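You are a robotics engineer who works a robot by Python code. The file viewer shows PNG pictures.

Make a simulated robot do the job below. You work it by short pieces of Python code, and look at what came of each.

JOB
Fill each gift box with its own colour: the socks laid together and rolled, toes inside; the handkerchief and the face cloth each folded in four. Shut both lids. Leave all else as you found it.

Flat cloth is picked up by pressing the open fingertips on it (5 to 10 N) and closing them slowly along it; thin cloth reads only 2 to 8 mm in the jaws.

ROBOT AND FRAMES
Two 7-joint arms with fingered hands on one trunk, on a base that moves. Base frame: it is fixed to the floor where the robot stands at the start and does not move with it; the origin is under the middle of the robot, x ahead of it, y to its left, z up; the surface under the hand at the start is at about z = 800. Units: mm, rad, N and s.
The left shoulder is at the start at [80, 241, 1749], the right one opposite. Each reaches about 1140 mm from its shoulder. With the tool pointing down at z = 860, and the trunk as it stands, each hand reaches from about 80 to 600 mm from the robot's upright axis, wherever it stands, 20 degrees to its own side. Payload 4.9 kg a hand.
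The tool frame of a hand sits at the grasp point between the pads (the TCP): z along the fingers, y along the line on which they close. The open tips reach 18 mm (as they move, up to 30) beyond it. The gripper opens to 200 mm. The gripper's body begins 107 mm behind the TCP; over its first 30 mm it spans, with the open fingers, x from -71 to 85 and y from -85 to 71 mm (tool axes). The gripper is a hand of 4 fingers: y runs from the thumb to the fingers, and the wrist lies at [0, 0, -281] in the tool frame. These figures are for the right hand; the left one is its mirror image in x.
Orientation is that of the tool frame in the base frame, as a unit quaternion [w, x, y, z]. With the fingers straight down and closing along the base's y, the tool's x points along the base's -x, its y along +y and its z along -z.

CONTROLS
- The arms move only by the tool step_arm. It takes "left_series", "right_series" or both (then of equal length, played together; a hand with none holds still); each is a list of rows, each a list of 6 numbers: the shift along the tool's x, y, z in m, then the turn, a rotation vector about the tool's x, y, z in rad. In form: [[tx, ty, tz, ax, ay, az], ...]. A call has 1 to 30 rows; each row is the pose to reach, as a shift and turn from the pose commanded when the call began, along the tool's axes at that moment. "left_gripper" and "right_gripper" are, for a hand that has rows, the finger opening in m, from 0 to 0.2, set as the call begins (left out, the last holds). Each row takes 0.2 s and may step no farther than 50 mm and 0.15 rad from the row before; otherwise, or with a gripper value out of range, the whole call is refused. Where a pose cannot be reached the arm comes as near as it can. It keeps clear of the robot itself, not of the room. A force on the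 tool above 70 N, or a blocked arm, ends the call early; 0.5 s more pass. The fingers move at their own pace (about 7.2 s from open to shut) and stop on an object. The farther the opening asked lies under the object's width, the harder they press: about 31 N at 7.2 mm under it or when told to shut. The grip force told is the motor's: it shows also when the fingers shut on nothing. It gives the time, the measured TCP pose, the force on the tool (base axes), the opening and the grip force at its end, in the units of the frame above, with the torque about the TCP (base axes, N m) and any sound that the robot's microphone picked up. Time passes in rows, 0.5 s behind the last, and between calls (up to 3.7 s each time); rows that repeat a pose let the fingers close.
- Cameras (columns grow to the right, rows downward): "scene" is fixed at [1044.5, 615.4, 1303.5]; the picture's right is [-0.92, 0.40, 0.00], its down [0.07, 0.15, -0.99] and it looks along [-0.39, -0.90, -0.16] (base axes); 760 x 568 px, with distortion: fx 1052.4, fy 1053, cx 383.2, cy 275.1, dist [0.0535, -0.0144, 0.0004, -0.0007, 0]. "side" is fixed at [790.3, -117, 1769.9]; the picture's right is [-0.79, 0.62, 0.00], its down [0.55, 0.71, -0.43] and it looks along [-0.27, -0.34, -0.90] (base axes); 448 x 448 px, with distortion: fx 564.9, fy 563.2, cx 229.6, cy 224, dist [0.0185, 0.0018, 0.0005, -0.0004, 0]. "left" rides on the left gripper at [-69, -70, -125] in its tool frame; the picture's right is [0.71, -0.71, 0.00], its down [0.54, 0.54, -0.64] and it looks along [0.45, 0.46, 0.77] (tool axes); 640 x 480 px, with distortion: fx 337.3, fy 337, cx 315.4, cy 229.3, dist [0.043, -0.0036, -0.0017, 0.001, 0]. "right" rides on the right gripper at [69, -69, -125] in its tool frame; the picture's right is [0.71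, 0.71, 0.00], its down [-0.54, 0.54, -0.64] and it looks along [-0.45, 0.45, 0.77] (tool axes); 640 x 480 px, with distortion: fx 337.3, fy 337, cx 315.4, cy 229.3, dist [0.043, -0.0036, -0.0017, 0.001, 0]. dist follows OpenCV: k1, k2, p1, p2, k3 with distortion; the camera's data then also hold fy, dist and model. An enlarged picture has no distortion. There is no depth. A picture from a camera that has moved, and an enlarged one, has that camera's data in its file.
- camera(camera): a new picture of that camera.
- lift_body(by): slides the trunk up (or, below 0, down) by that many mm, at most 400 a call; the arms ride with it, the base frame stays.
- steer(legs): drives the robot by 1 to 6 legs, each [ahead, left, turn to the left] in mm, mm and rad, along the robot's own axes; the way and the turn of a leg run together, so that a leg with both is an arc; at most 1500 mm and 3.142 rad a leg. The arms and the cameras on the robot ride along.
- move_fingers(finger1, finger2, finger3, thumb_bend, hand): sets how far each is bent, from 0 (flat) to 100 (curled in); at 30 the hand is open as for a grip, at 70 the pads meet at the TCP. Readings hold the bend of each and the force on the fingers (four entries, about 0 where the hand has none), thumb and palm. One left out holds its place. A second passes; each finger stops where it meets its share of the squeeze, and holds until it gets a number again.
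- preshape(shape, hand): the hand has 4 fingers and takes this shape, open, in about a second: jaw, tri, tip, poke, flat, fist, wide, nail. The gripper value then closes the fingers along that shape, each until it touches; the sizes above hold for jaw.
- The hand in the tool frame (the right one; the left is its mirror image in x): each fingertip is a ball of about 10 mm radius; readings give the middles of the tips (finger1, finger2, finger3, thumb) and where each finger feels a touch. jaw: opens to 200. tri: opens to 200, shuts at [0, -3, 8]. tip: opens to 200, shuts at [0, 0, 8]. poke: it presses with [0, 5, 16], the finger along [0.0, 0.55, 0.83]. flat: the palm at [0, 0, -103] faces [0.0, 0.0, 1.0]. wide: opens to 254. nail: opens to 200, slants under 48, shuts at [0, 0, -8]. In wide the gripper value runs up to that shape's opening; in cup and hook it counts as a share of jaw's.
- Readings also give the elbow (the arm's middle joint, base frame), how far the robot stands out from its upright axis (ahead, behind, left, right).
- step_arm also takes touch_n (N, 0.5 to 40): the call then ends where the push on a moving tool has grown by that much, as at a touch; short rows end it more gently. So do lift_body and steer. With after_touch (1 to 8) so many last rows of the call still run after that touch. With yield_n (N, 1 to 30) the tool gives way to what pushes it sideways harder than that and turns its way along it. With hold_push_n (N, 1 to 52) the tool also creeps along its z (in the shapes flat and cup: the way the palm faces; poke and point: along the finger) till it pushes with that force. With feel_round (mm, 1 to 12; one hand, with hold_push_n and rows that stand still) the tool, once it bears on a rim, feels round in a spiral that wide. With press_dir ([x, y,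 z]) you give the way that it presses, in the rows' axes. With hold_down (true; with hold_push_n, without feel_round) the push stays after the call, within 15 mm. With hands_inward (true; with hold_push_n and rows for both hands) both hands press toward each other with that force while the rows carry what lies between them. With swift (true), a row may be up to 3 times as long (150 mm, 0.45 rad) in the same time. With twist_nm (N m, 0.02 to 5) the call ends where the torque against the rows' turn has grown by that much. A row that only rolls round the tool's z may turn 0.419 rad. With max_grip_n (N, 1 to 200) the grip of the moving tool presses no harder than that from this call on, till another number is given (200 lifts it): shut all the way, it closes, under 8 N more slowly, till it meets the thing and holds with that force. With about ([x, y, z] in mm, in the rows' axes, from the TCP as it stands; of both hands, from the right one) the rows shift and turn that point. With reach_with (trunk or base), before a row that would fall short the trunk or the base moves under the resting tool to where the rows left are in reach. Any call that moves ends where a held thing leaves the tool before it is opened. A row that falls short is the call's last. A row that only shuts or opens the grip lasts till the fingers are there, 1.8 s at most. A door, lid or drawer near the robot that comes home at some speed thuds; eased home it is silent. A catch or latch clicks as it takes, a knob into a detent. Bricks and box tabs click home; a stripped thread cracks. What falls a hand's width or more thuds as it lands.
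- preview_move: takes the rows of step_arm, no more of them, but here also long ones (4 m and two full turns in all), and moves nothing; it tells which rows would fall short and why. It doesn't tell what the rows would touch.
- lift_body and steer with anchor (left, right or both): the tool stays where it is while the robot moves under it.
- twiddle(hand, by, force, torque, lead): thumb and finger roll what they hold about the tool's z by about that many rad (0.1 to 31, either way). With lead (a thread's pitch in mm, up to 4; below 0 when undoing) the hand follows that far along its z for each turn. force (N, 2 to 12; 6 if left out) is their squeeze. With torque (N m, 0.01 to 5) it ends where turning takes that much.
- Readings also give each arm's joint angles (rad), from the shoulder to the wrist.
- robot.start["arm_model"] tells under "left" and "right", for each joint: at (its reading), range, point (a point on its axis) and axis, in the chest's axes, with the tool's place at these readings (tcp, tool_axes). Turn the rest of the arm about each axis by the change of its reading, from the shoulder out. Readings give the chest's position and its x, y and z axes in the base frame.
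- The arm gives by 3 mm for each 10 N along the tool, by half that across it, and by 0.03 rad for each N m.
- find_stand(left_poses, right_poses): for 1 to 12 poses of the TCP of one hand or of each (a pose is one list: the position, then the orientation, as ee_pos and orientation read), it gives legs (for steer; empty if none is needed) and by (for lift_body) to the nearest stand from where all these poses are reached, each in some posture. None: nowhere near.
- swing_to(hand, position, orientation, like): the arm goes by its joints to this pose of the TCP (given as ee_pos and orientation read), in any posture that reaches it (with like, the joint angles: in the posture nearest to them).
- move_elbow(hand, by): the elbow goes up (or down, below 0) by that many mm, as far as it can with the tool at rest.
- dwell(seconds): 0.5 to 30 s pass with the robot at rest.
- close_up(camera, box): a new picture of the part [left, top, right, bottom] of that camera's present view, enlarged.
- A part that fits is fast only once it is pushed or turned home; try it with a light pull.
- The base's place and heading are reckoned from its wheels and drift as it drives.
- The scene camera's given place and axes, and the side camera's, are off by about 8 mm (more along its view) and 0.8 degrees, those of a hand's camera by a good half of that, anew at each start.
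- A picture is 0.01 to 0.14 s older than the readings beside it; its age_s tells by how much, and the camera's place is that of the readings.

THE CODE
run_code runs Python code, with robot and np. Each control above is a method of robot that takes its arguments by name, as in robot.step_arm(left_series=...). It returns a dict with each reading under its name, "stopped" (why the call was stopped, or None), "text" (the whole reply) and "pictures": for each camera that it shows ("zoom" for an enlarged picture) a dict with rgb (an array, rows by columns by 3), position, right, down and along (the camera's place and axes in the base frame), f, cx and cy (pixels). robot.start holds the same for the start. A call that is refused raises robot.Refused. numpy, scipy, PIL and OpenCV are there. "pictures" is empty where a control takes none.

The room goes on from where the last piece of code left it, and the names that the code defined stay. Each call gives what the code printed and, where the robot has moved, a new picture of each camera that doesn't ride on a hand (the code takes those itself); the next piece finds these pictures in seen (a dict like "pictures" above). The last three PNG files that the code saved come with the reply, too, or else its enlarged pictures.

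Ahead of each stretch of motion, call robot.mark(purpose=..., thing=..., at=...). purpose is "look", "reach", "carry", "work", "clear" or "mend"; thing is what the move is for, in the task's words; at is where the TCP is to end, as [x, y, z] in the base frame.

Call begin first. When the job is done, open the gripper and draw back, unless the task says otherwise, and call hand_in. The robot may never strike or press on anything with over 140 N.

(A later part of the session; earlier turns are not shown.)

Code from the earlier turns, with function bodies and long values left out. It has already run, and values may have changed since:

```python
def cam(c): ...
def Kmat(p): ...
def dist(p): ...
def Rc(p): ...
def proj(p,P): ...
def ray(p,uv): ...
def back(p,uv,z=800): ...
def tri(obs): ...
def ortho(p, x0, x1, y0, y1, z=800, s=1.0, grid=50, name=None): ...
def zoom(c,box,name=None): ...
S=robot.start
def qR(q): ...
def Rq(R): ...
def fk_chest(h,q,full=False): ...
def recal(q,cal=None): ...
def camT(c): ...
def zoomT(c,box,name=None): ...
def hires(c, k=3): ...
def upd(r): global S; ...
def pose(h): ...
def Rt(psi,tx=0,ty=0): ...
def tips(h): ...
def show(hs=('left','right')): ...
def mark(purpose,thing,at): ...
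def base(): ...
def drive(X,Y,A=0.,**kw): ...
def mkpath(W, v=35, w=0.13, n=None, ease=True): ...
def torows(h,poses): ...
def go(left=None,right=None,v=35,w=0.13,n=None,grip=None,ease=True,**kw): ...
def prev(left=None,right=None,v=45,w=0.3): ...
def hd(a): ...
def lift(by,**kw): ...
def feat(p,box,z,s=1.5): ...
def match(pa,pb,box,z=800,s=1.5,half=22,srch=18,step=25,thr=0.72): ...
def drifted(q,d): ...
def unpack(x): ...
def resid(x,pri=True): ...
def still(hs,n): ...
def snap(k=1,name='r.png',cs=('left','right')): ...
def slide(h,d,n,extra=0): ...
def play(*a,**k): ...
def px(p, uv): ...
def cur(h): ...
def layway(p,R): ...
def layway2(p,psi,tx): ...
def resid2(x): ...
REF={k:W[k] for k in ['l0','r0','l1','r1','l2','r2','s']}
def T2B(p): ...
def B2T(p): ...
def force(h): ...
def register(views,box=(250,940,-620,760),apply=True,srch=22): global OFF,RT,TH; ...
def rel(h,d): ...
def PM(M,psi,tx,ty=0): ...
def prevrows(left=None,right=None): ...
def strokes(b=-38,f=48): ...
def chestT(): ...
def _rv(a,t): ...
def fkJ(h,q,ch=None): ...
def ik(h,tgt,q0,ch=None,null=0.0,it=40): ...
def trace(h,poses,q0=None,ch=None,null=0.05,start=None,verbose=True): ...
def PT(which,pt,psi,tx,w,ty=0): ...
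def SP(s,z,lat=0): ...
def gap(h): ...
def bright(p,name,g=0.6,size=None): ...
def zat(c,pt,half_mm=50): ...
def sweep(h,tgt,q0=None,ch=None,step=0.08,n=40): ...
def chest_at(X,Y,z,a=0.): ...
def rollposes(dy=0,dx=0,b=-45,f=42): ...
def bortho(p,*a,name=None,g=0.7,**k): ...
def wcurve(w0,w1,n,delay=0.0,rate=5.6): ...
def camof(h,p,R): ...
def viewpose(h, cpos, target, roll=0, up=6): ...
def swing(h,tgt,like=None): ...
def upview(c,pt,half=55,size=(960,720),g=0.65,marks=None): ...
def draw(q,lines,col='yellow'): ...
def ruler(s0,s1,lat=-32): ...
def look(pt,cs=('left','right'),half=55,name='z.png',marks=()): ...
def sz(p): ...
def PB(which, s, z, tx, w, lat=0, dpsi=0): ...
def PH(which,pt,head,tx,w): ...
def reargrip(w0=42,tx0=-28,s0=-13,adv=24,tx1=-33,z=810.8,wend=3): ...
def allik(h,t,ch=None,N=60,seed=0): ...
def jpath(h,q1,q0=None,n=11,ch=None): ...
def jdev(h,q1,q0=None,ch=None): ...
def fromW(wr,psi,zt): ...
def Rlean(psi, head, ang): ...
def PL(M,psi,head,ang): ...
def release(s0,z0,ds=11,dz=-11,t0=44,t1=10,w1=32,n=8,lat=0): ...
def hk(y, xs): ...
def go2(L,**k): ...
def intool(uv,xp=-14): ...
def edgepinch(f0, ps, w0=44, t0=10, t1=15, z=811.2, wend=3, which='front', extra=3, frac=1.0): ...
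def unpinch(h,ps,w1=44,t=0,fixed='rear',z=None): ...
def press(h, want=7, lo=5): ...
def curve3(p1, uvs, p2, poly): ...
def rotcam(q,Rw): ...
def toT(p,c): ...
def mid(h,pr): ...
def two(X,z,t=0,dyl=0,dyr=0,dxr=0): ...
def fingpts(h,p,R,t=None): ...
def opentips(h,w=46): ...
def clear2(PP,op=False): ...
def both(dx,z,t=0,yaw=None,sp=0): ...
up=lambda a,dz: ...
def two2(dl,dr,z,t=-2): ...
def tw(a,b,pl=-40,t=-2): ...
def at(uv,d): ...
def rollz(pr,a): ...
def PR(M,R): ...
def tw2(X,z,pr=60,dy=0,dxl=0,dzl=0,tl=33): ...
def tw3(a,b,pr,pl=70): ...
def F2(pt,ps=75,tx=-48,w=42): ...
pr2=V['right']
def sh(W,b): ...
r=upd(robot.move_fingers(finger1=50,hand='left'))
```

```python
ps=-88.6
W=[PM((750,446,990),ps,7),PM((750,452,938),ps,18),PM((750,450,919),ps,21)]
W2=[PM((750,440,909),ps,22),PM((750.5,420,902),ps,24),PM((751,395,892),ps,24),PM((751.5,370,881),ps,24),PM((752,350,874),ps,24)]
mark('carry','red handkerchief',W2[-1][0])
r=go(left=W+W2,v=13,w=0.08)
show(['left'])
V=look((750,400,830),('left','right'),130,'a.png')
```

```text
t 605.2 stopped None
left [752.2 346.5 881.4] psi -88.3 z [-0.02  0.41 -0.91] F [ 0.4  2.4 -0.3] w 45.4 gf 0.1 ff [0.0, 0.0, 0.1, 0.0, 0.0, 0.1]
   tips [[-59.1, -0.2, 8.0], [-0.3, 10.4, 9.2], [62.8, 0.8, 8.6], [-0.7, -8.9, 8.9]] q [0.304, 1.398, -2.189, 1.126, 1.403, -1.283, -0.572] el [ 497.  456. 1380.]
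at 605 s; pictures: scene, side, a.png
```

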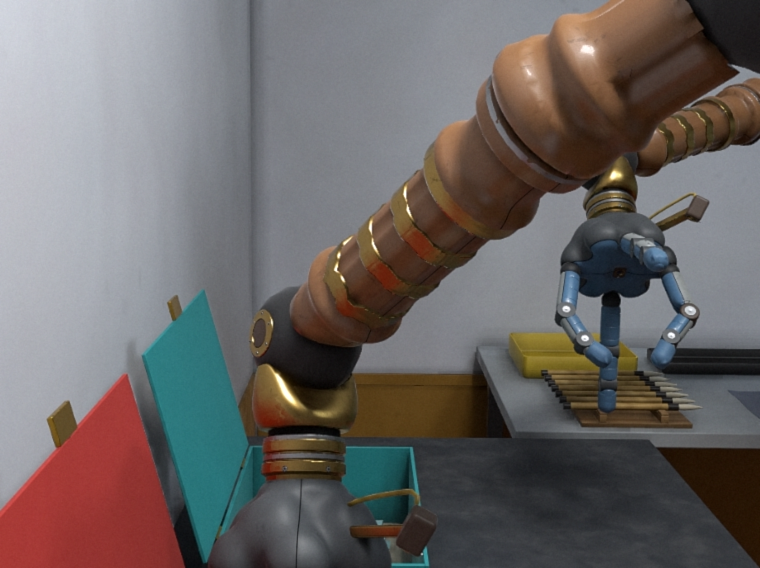

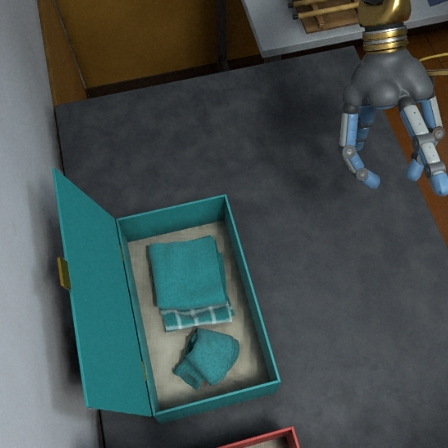

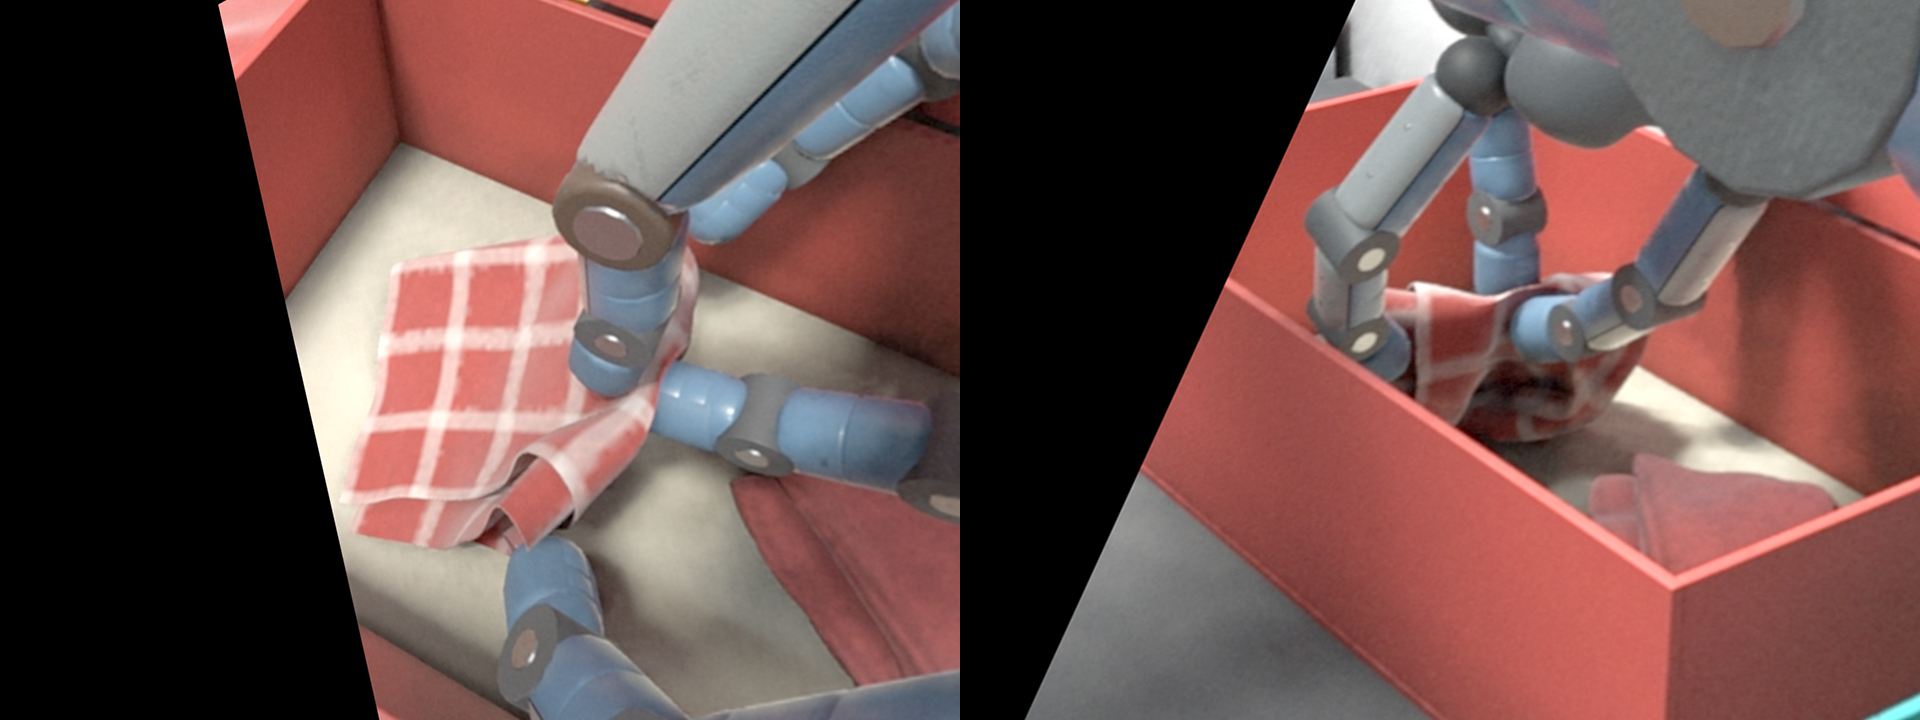

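```python
pl=hires('left',3)
a=bortho(pl,640,860,240,500,z=806,s=4,grid=20,name='b.png')
V2=look((740,375,830),('right',),70,'c.png')
```

```text
at 605 s; pictures: b.png, c.png
```

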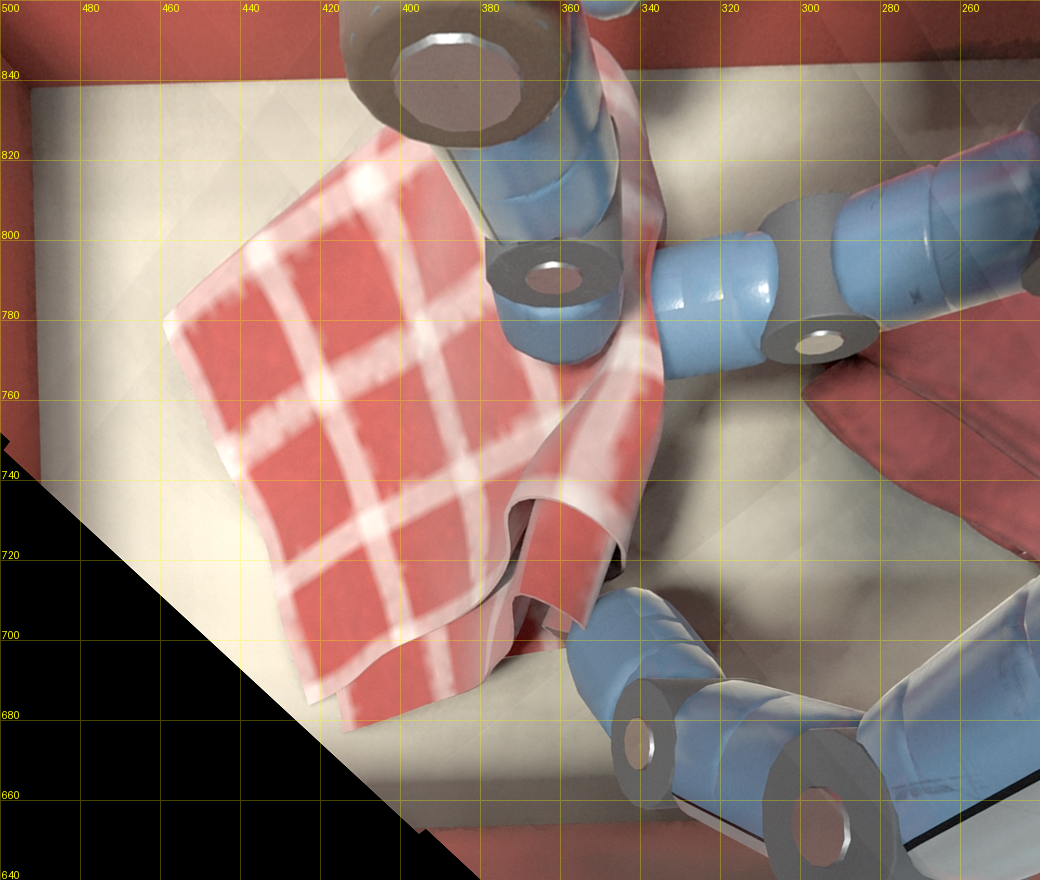

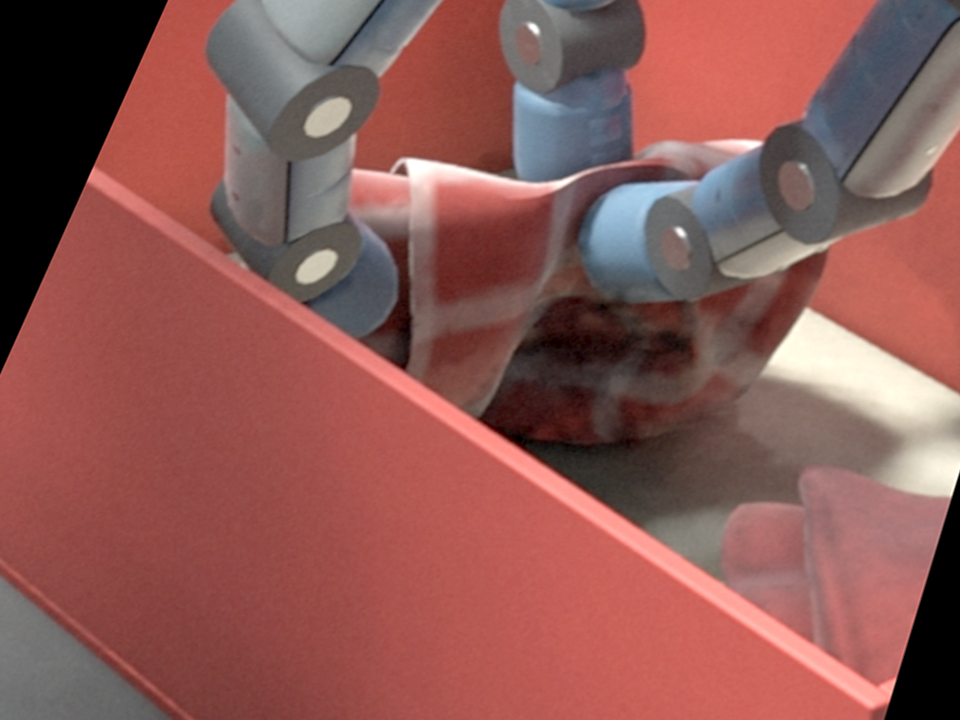

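```python
r=go(left=[PM((749,330,864),ps,26)],v=9,w=0.06)
print(force('left'))
mark('clear','red handkerchief',(749,300,985))
r=upd(robot.move_fingers(finger2=62,thumb_bend=58,hand='left'))
show(['left'])
V=look((750,380,830),('left','right'),130,'a.png')
```

```text
[ 1.3914387   3.32774673 -1.5       ]
t 607.8 stopped None
left [749.4 326.2 871.3] psi -88.3 z [-0.01  0.44 -0.9 ] F [ 1.5  3.3 -1.5] w 49.3 gf 0.1 ff [0.1, 0.0, 0.1, 0.1, 0.0, 0.0]
   tips [[-59.1, -0.2, 8.0], [-0.3, 20.5, 9.7], [62.5, -0.1, 7.8], [0.4, -24.5, 9.2]] q [0.244, 1.379, -2.204, 1.084, 1.407, -1.292, -0.543] el [ 500.  432. 1372.]
at 608 s; pictures: scene, side, a.png
```

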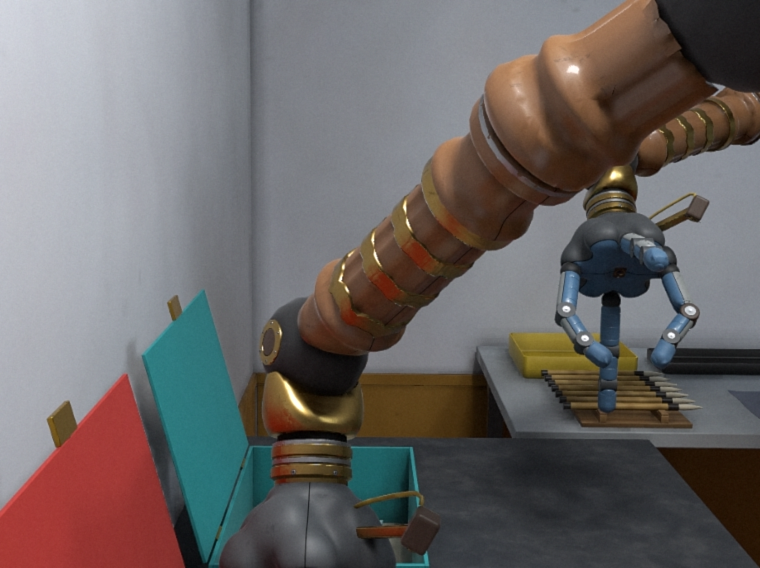

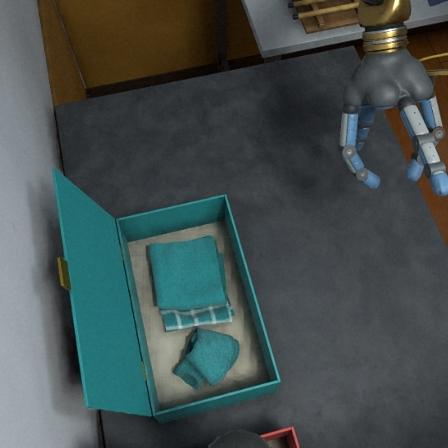

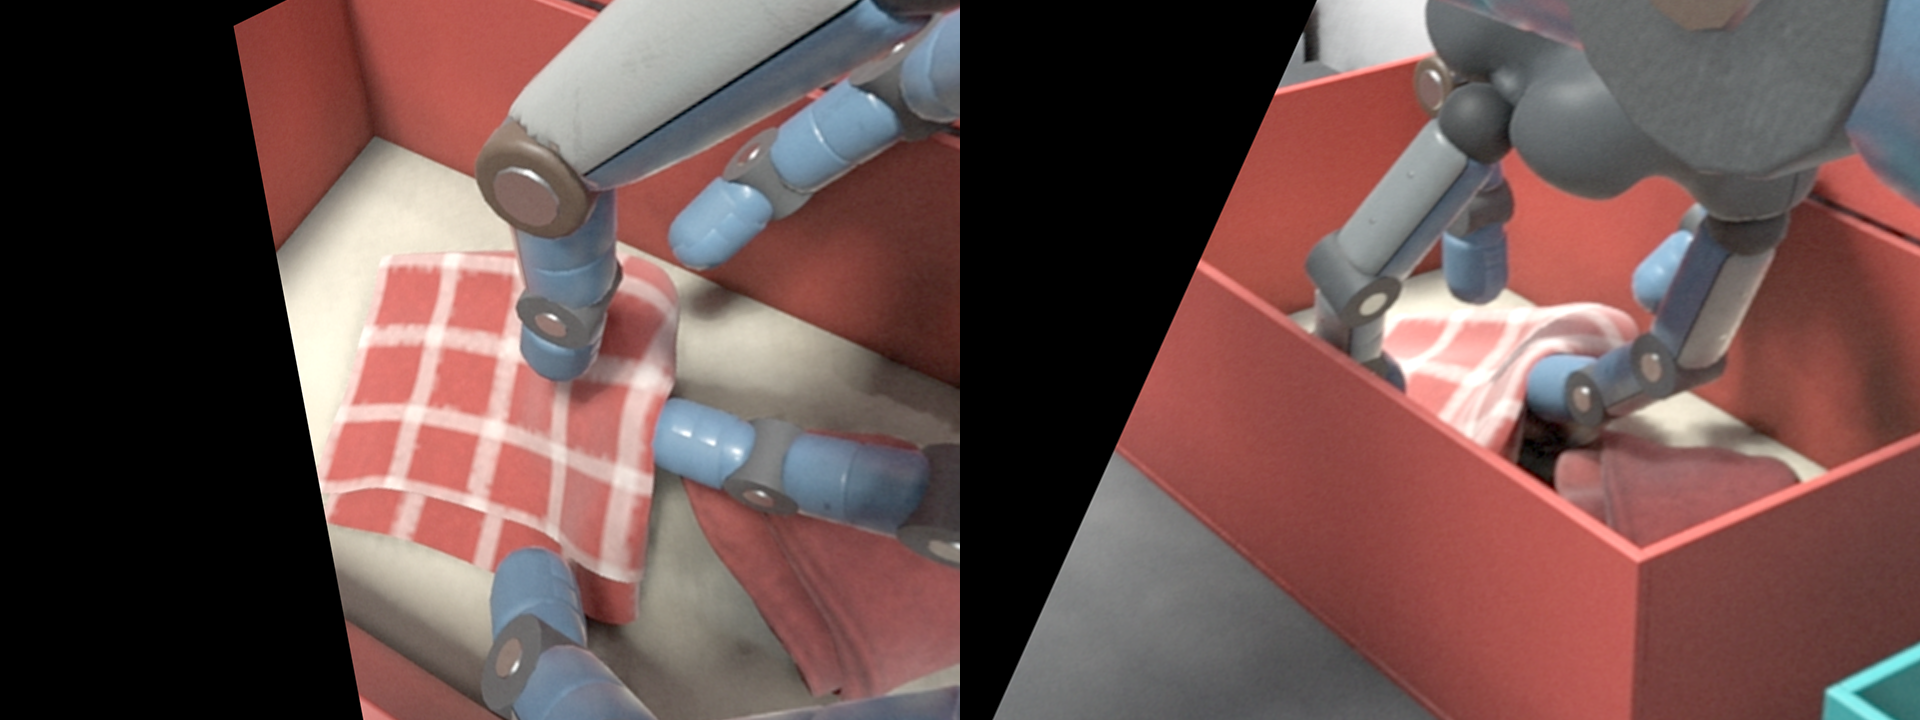

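```python
mark('clear','red handkerchief',(690,470,1020))
r=go(left=[PM((749,312,874),ps,26),PM((748,325,935),ps,20),PM((725,395,1000),-90,8),PM((690,480,1015),-92,0)],v=28,w=0.1,max_grip_n=30)
show(['left'])
P=snap(3)
a=bortho(P['left'],640,860,160,500,z=808,s=3,grid=20,name='b.png')
```

```text
t 611.1 stopped None
left [ 690.1  479.8 1023.5] psi -91.9 z [-0.  0. -1.] F [-0.3 -0.3  0. ] w 57.6 gf 0.0 ff [0.1, 0.0, 0.0, 0.0, 0.0, 0.0]
   tips [[-59.1, -0.2, 8.0], [0.2, 29.9, 7.5], [62.5, -0.1, 7.8], [0.2, -41.2, 8.7]] q [0.911, 1.613, -2.011, 1.628, 1.588, -1.129, -0.897] el [ 375.  690. 1483.]
at 611 s; pictures: scene, side, r.png, b.png
```

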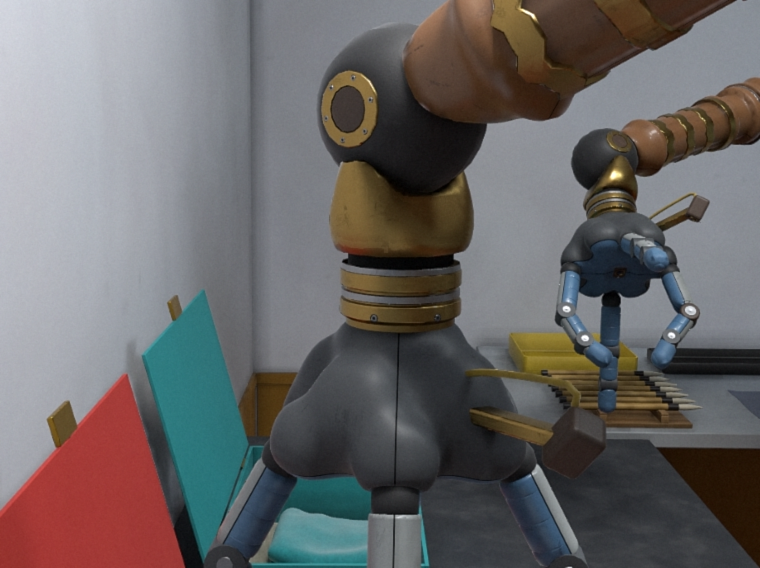

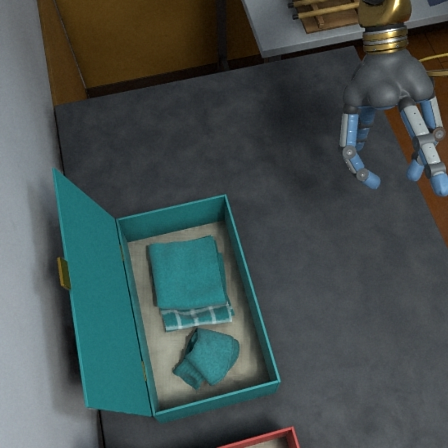

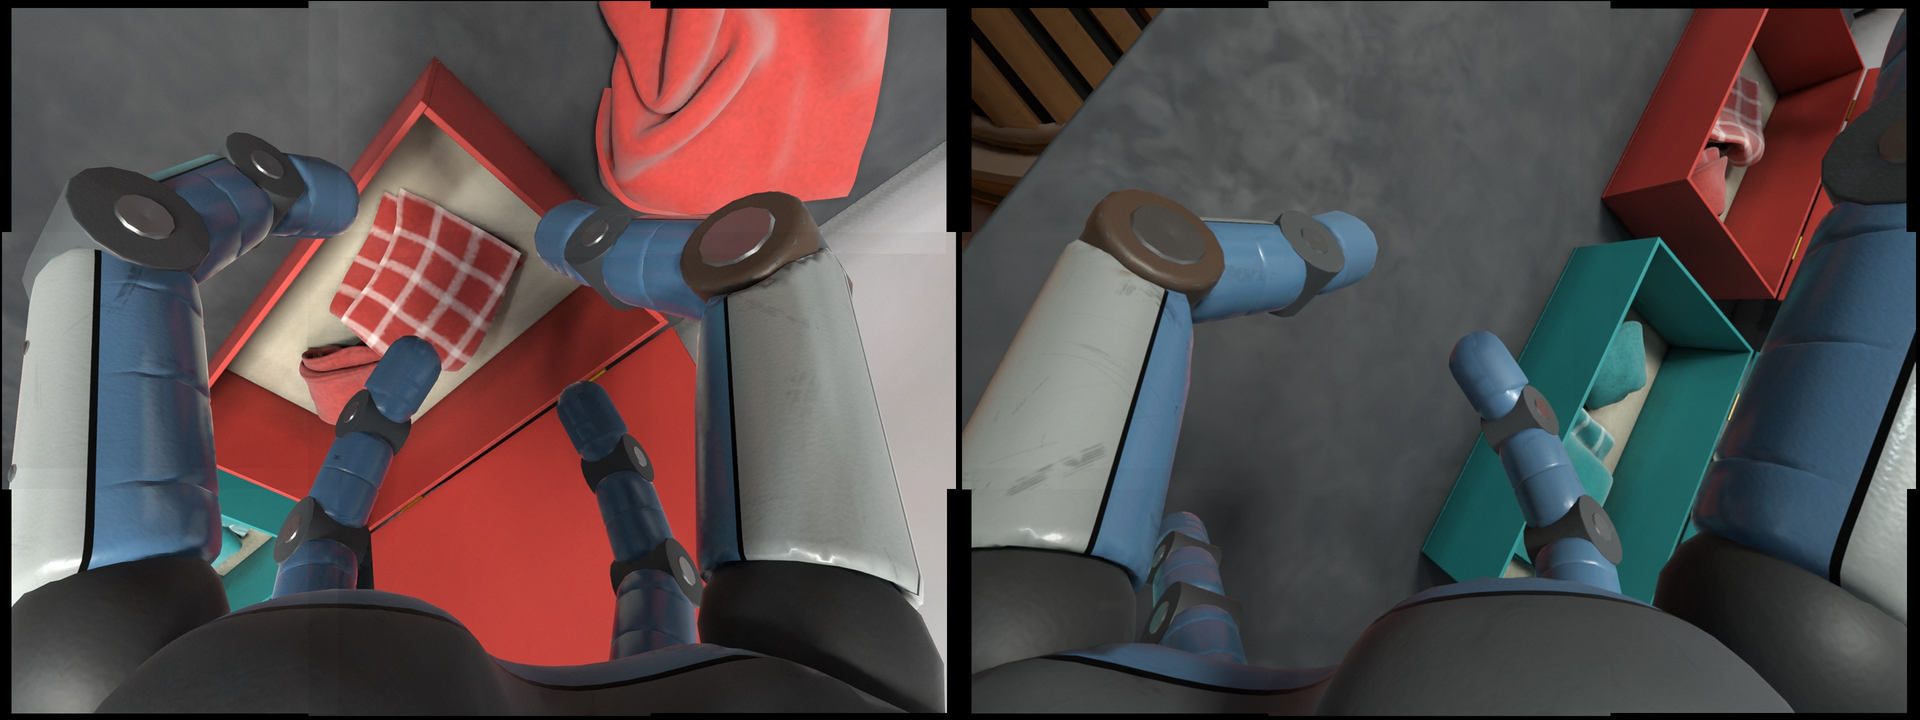

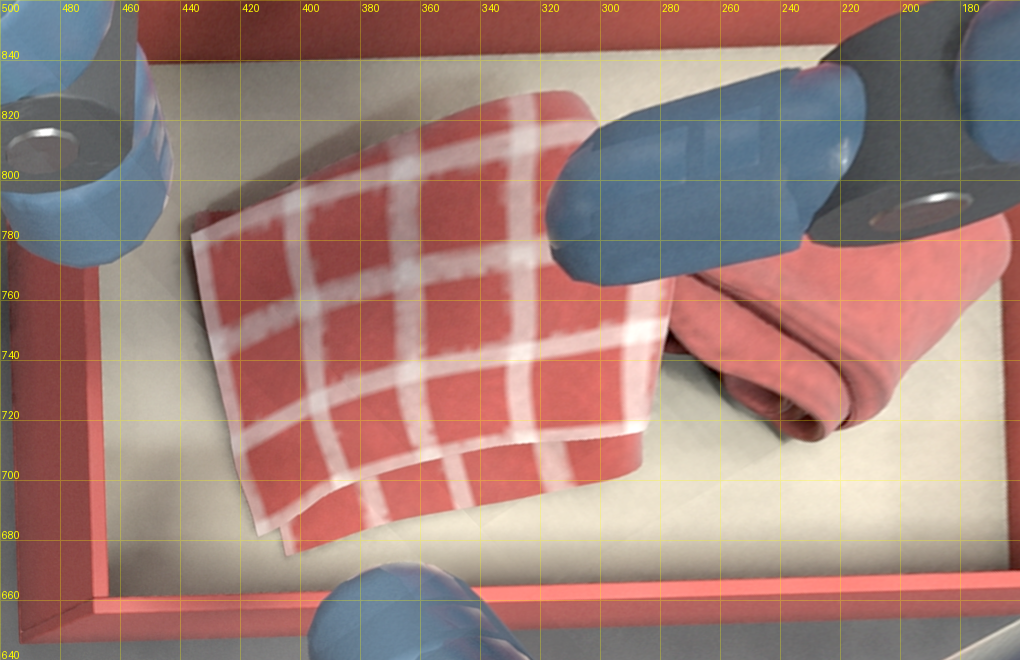

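```python
V=look((755,350,820),('left','right'),85,'a.png')
a=bortho(P['left'],640,920,490,760,z=805,s=3,grid=20,name='b.png')
```

```text
at 611 s; pictures: a.png, b.png
```

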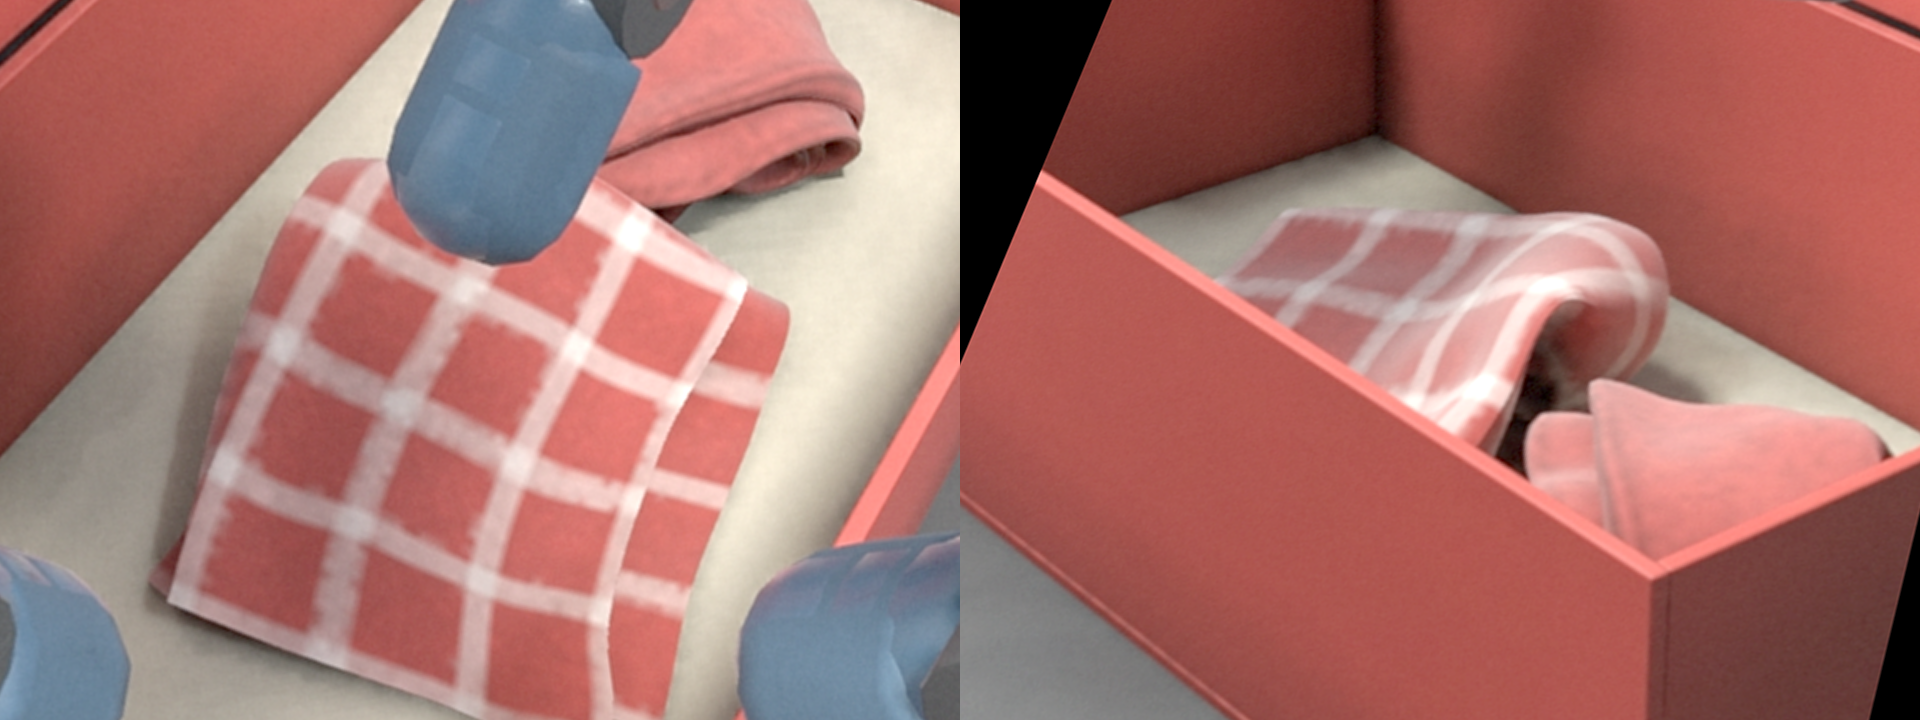

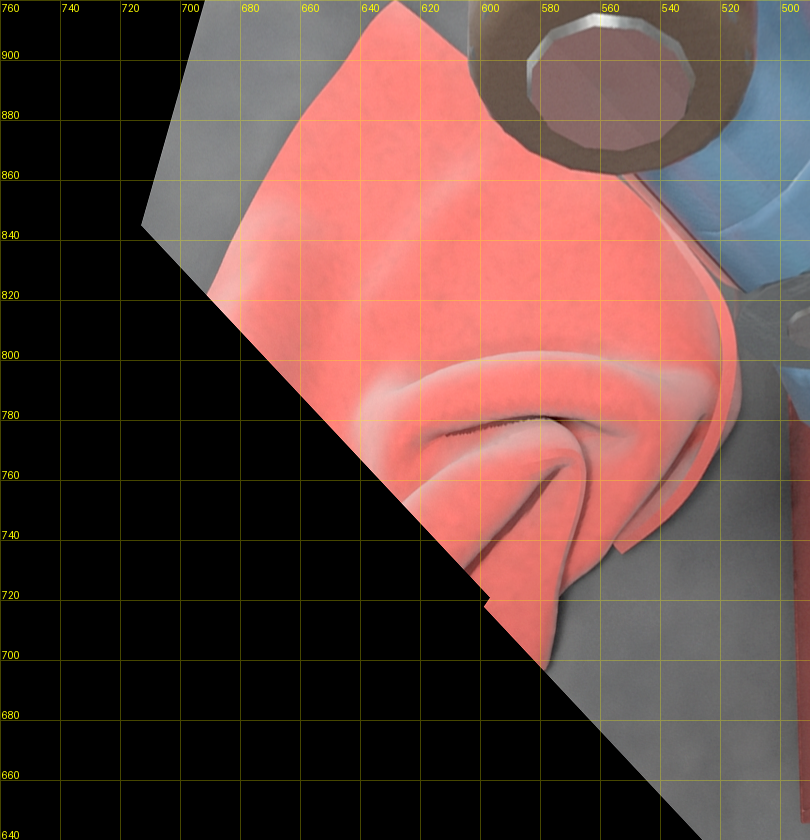

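```python
l,r_=V['left'],V['right']
for a,b in [((631,233),(1488,388)),((285,345),(1470,228)),((342,228),(1580,226)),((468,290),(1495,290)),((398,403),(1405,308)),((355,523),(1310,295)),((168,601),(1283,211)),((225,465),(1378,218))]:
    print(tri([(l,a),(r_,(b[0]-960,b[1]))]))
```

```text
(array([738.6, 309.4, 836.5]), array([0.2, 0.2]))
(array([787.5, 380. , 833.9]), array([1.3, 1.3]))
(array([794.7, 349.1, 843.1]), array([1.2, 1.2]))
(array([763.9, 343.7, 836.9]), array([2.4, 2.4]))
(array([762.1, 372.7, 822.5]), array([0.9, 0.9]))
(array([754. , 401.5, 816.4]), array([1., 1.]))
(array([773.9, 441. , 818.9]), array([2.3, 2.3]))
(array([781.8, 410.2, 826.7]), array([1.9, 1.9]))
at 611 s; pictures: none, as the robot has not moved
```

```python
print(REF.keys())
for k,q in REF.items():
    u=proj(q,(720,680,805))[0];print(k,np.round(q['position']),u.round(),q['rgb'].shape)
```

```text
dict_keys(['l0', 'r0', 'l1', 'r1', 'l2', 'r2', 's'])
l0 [ 671.  106. 1333.] [-169.  233.] (1440, 1920, 3)
r0 [ 503. -329. 1271.] [1087. 1170.] (1440, 1920, 3)
l1 [ 641.  186. 1333.] [231. 463.] (1440, 1920, 3)
r1 [ 316. -149. 1272.] [1239. 1098.] (1440, 1920, 3)
l2 [ 256.  417. 1280.] [1603.  644.] (1440, 1920, 3)
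r2 [ 479.  323. 1279.] [-1000. -1000.] (1440, 1920, 3)
s [ 772.  225. 1775.] [1059. 2684.] (1344, 1344, 3)
at 611 s; pictures: none, as the robot has not moved
```

```python
a=bortho(REF['l1'],640,940,490,760,z=805,s=3,grid=20,name='b.png')
a=bortho(REF['l2'],640,940,490,760,z=805,s=3,grid=20,name='c.png')
```

```text
at 611 s; pictures: b.png, c.png
```

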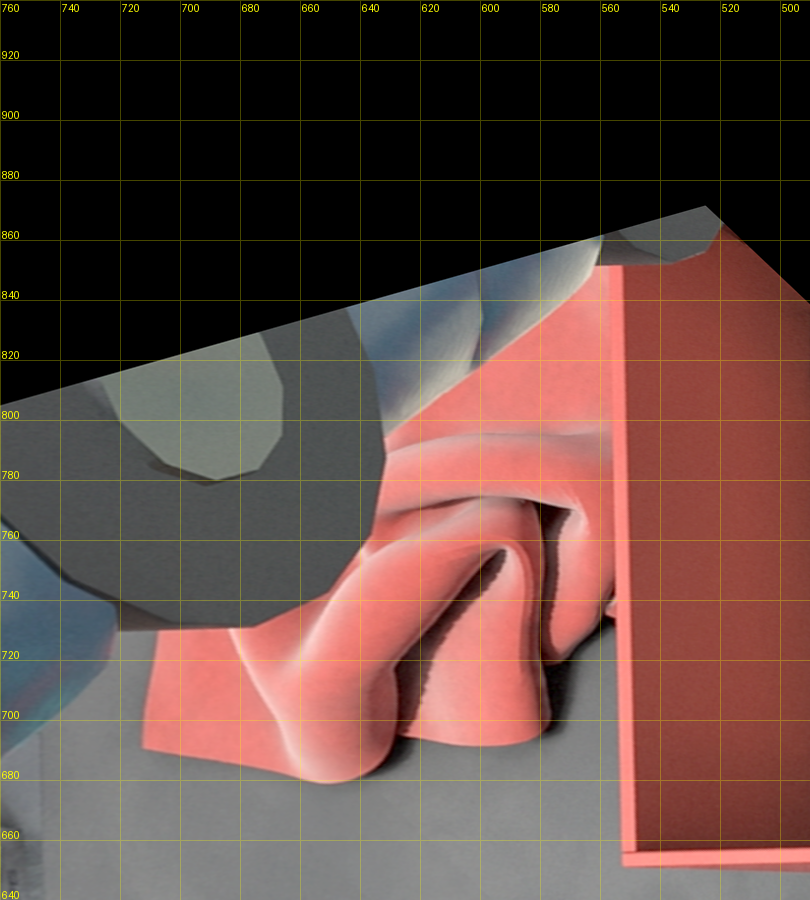

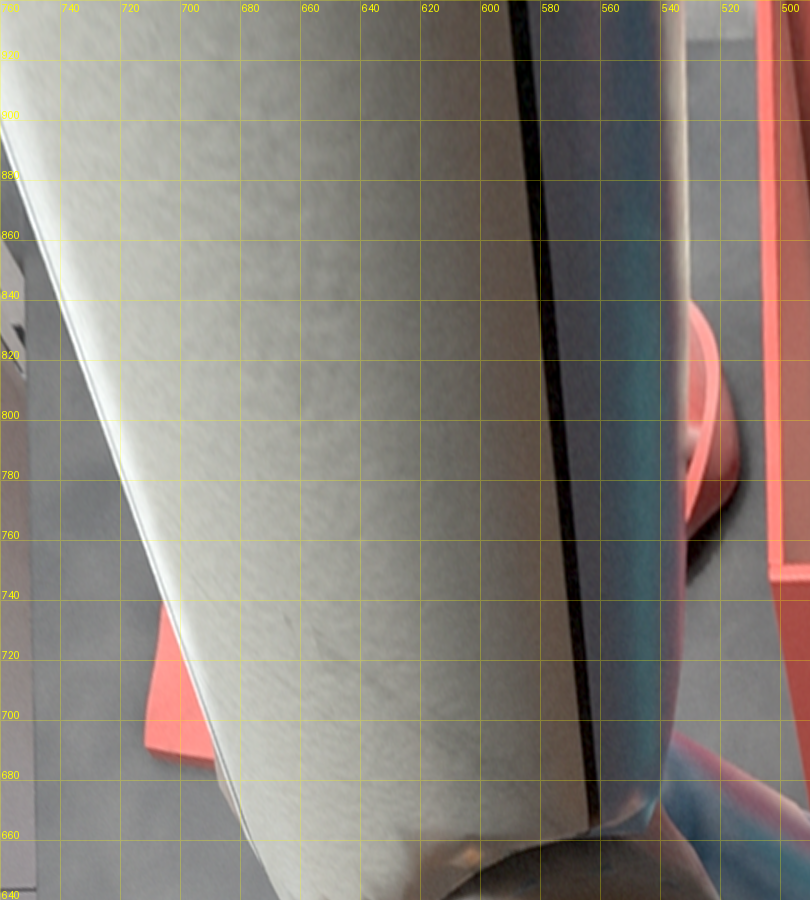

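```python
import linecache,re
ks=sorted([k for k in linecache.cache if re.match(r'code\d+$',k)],key=lambda s:int(s[4:]))
print(len(ks),ks[:3],ks[-3:])
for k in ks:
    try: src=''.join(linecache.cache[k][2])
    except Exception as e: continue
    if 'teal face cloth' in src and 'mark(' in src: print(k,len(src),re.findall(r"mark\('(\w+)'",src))
```

```text
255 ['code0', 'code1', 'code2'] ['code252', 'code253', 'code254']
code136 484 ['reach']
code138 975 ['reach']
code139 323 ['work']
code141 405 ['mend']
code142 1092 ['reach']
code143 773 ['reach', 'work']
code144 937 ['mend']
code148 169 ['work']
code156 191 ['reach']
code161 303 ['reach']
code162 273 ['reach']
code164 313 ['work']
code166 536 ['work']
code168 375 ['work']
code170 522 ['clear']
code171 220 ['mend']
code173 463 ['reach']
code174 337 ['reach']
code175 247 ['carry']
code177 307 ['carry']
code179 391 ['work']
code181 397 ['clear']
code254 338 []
at 611 s; pictures: none, as the robot has not moved
```

```python
from PIL import Image
ims=[Image.fromarray(REF[k]['rgb']).resize((960,720)) for k in ['l2','r1']]
Image.fromarray(np.hstack([np.array(i) for i in ims])).save('a.png')
Image.fromarray(REF['l1']['rgb']).resize((960,720)).save('b.png')
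V=look((720,800,850),('right',),250,'c.png')
```

```text
at 611 s; pictures: a.png, b.png, c.png
```

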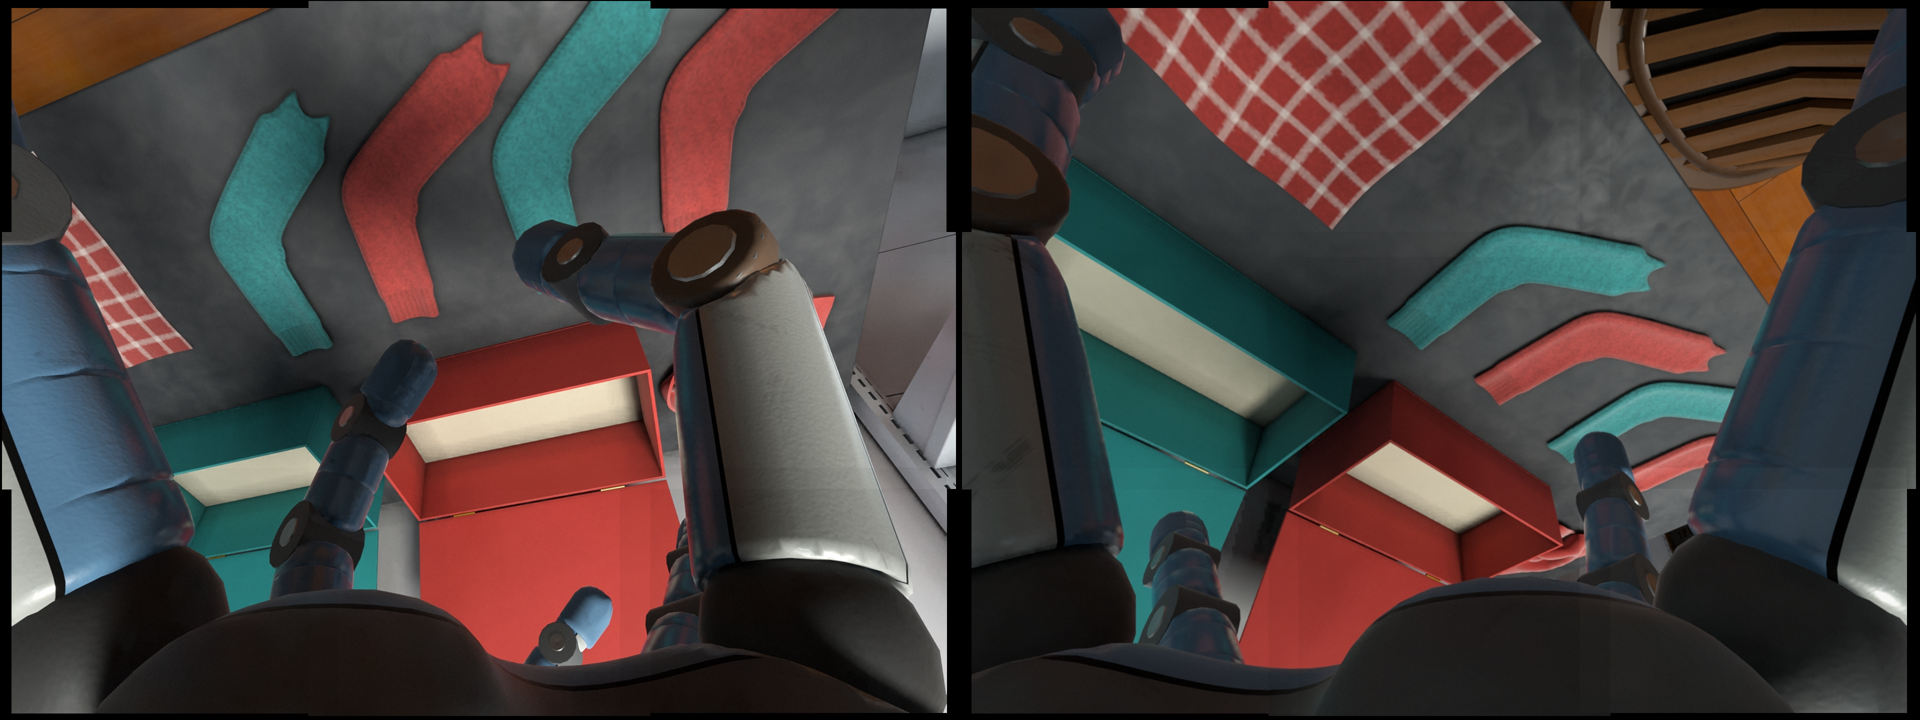

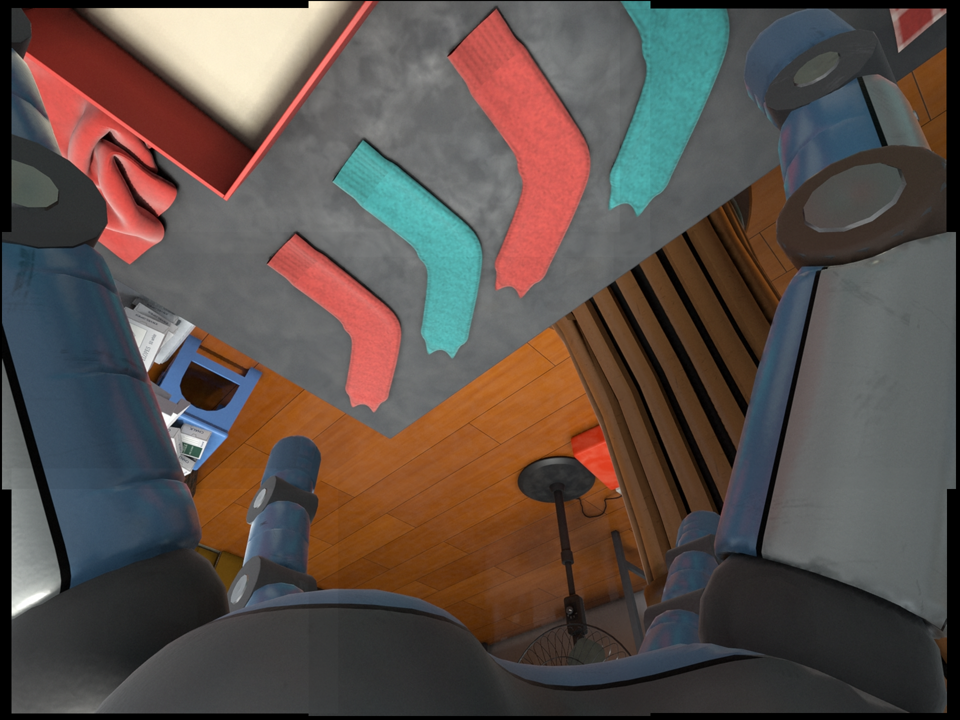

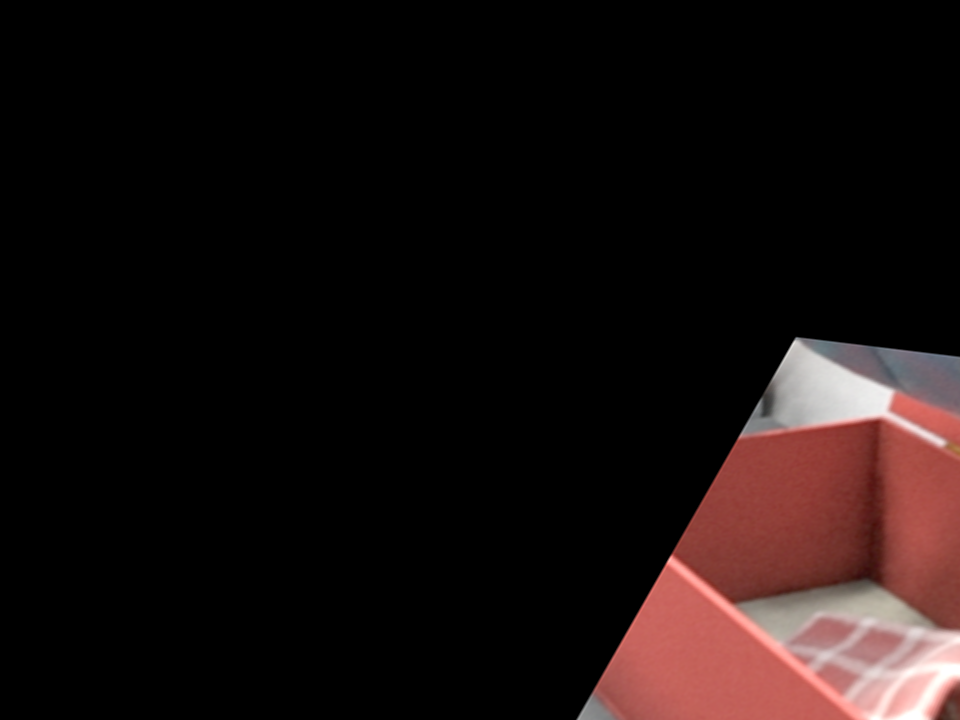

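```python
def onX(p,uv,X):
    d=ray(p,uv)[0];o=np.array(p['position']);return (o+d*(X-o[0])/d[0]).round()
for X in (900,930,950):
    print(X,onX(REF['l2'],(2*855,2*375),X),onX(REF['l2'],(2*940,2*520),X),onX(pr2,(205,300),X),onX(pr2,(180,410),X))
print([back(REF['l2'],(2*u,2*v),800).round() for u,v in [(925,15),(855,370)]])
Image.fromarray(REF['l2']['rgb'][0:1200,1500:1920]).save('a.png')
Image.fromarray(REF['l1']['rgb'][500:1250,150:700]).save('b.png')
```

```text
900 [900. 795. 750.] [900. 764. 975.] [ 900.  733. 1067.] [900. 811. 919.]
930 [930. 812. 726.] [930. 781. 960.] [ 930.  798. 1072.] [930. 881. 917.]
950 [950. 824. 709.] [950. 791. 951.] [ 950.  842. 1076.] [950. 927. 916.]
[array([[419., 743., 800.]]), array([[830., 758., 800.]])]
at 611 s; pictures: a.png, b.png
```

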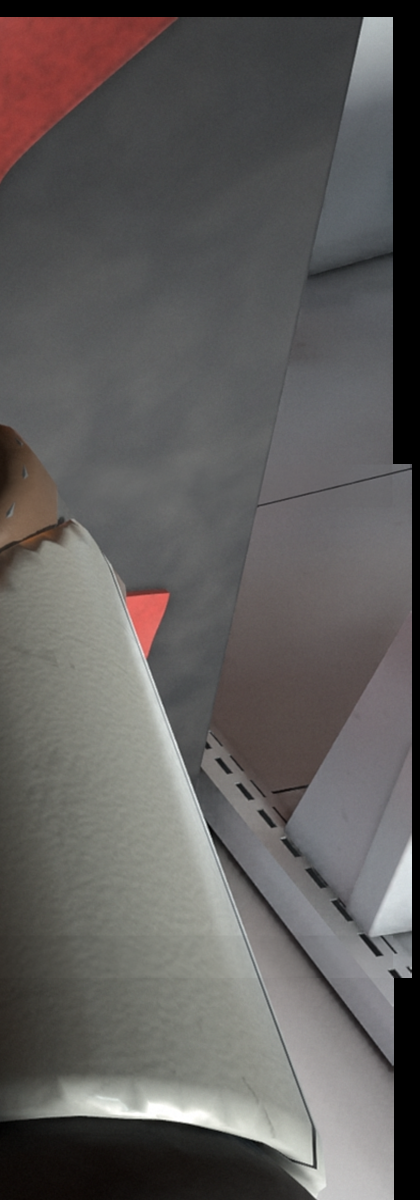

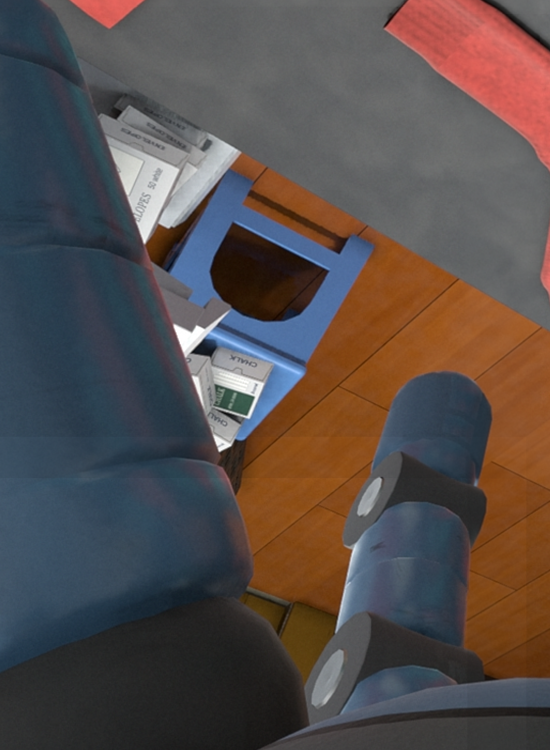

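```python
def az(p,uv):
    d=ray(p,uv)[0];return np.degrees(np.arctan2(d[1],d[0])).round(2)
print([az(REF['l2'],(1500+u,v)) for u,v in [(222,765),(268,815),(315,875),(370,945)]],REF['l2']['position'])
print([az(pr2,uv) for uv in [(180,100),(180,250),(182,410)]],pr2['position'])
a1=np.radians(az(REF['l2'],(1500+268,815)));a2=np.radians(az(pr2,(180,250)))
o1=np.array(REF['l2']['position'][:2]);o2=np.array(pr2['position'][:2])
t=np.linalg.solve(np.array([[np.cos(a1),-np.cos(a2)],[np.sin(a1),-np.sin(a2)]]),o2-o1);U=o1+t[0]*np.array([np.cos(a1),np.sin(a1)]);print(U)
def onY(p,uv,Y):
    d=ray(p,uv)[0];o=np.array(p['position']);return (o+d*(Y-o[1])/d[1]).round()
for uv in [(285,835),(345,905),(372,935),(410,620),(410,790),(310,275),(392,252)]: print(uv,onY(REF['l2'],(1500+uv[0],uv[1]),U[1]))
for uv in [(180,420),(0,410),(180,470),(0,490),(0,460)]: print(uv,onY(pr2,uv,U[1]))
Image.fromarray(np.asarray(pr2['rgb'])[:, :400]).resize((800,1440)).save('a.png')
```

```text
[np.float64(30.37), np.float64(30.54), np.float64(30.45), np.float64(30.37)] [ 256.38270691  417.25547583 1279.89322481]
[np.float64(66.71), np.float64(66.67), np.float64(66.52)] [ 303.76232811 -568.05716059  960.22750929]
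[889.9240486  791.03585132]
(285, 835) [890. 791. 839.]
(345, 905) [888. 791. 896.]
(372, 935) [886. 791. 919.]
(410, 620) [687. 791. 868.]
(410, 790) [775. 791. 904.]
(310, 275) [554. 791. 741.]
(392, 252) [526. 791. 790.]
(180, 420) [891. 791. 906.]
(0, 410) [661. 791. 924.]
(180, 470) [892. 791. 838.]
(0, 490) [661. 791. 826.]
(0, 460) [661. 791. 863.]
at 611 s; pictures: a.png
```

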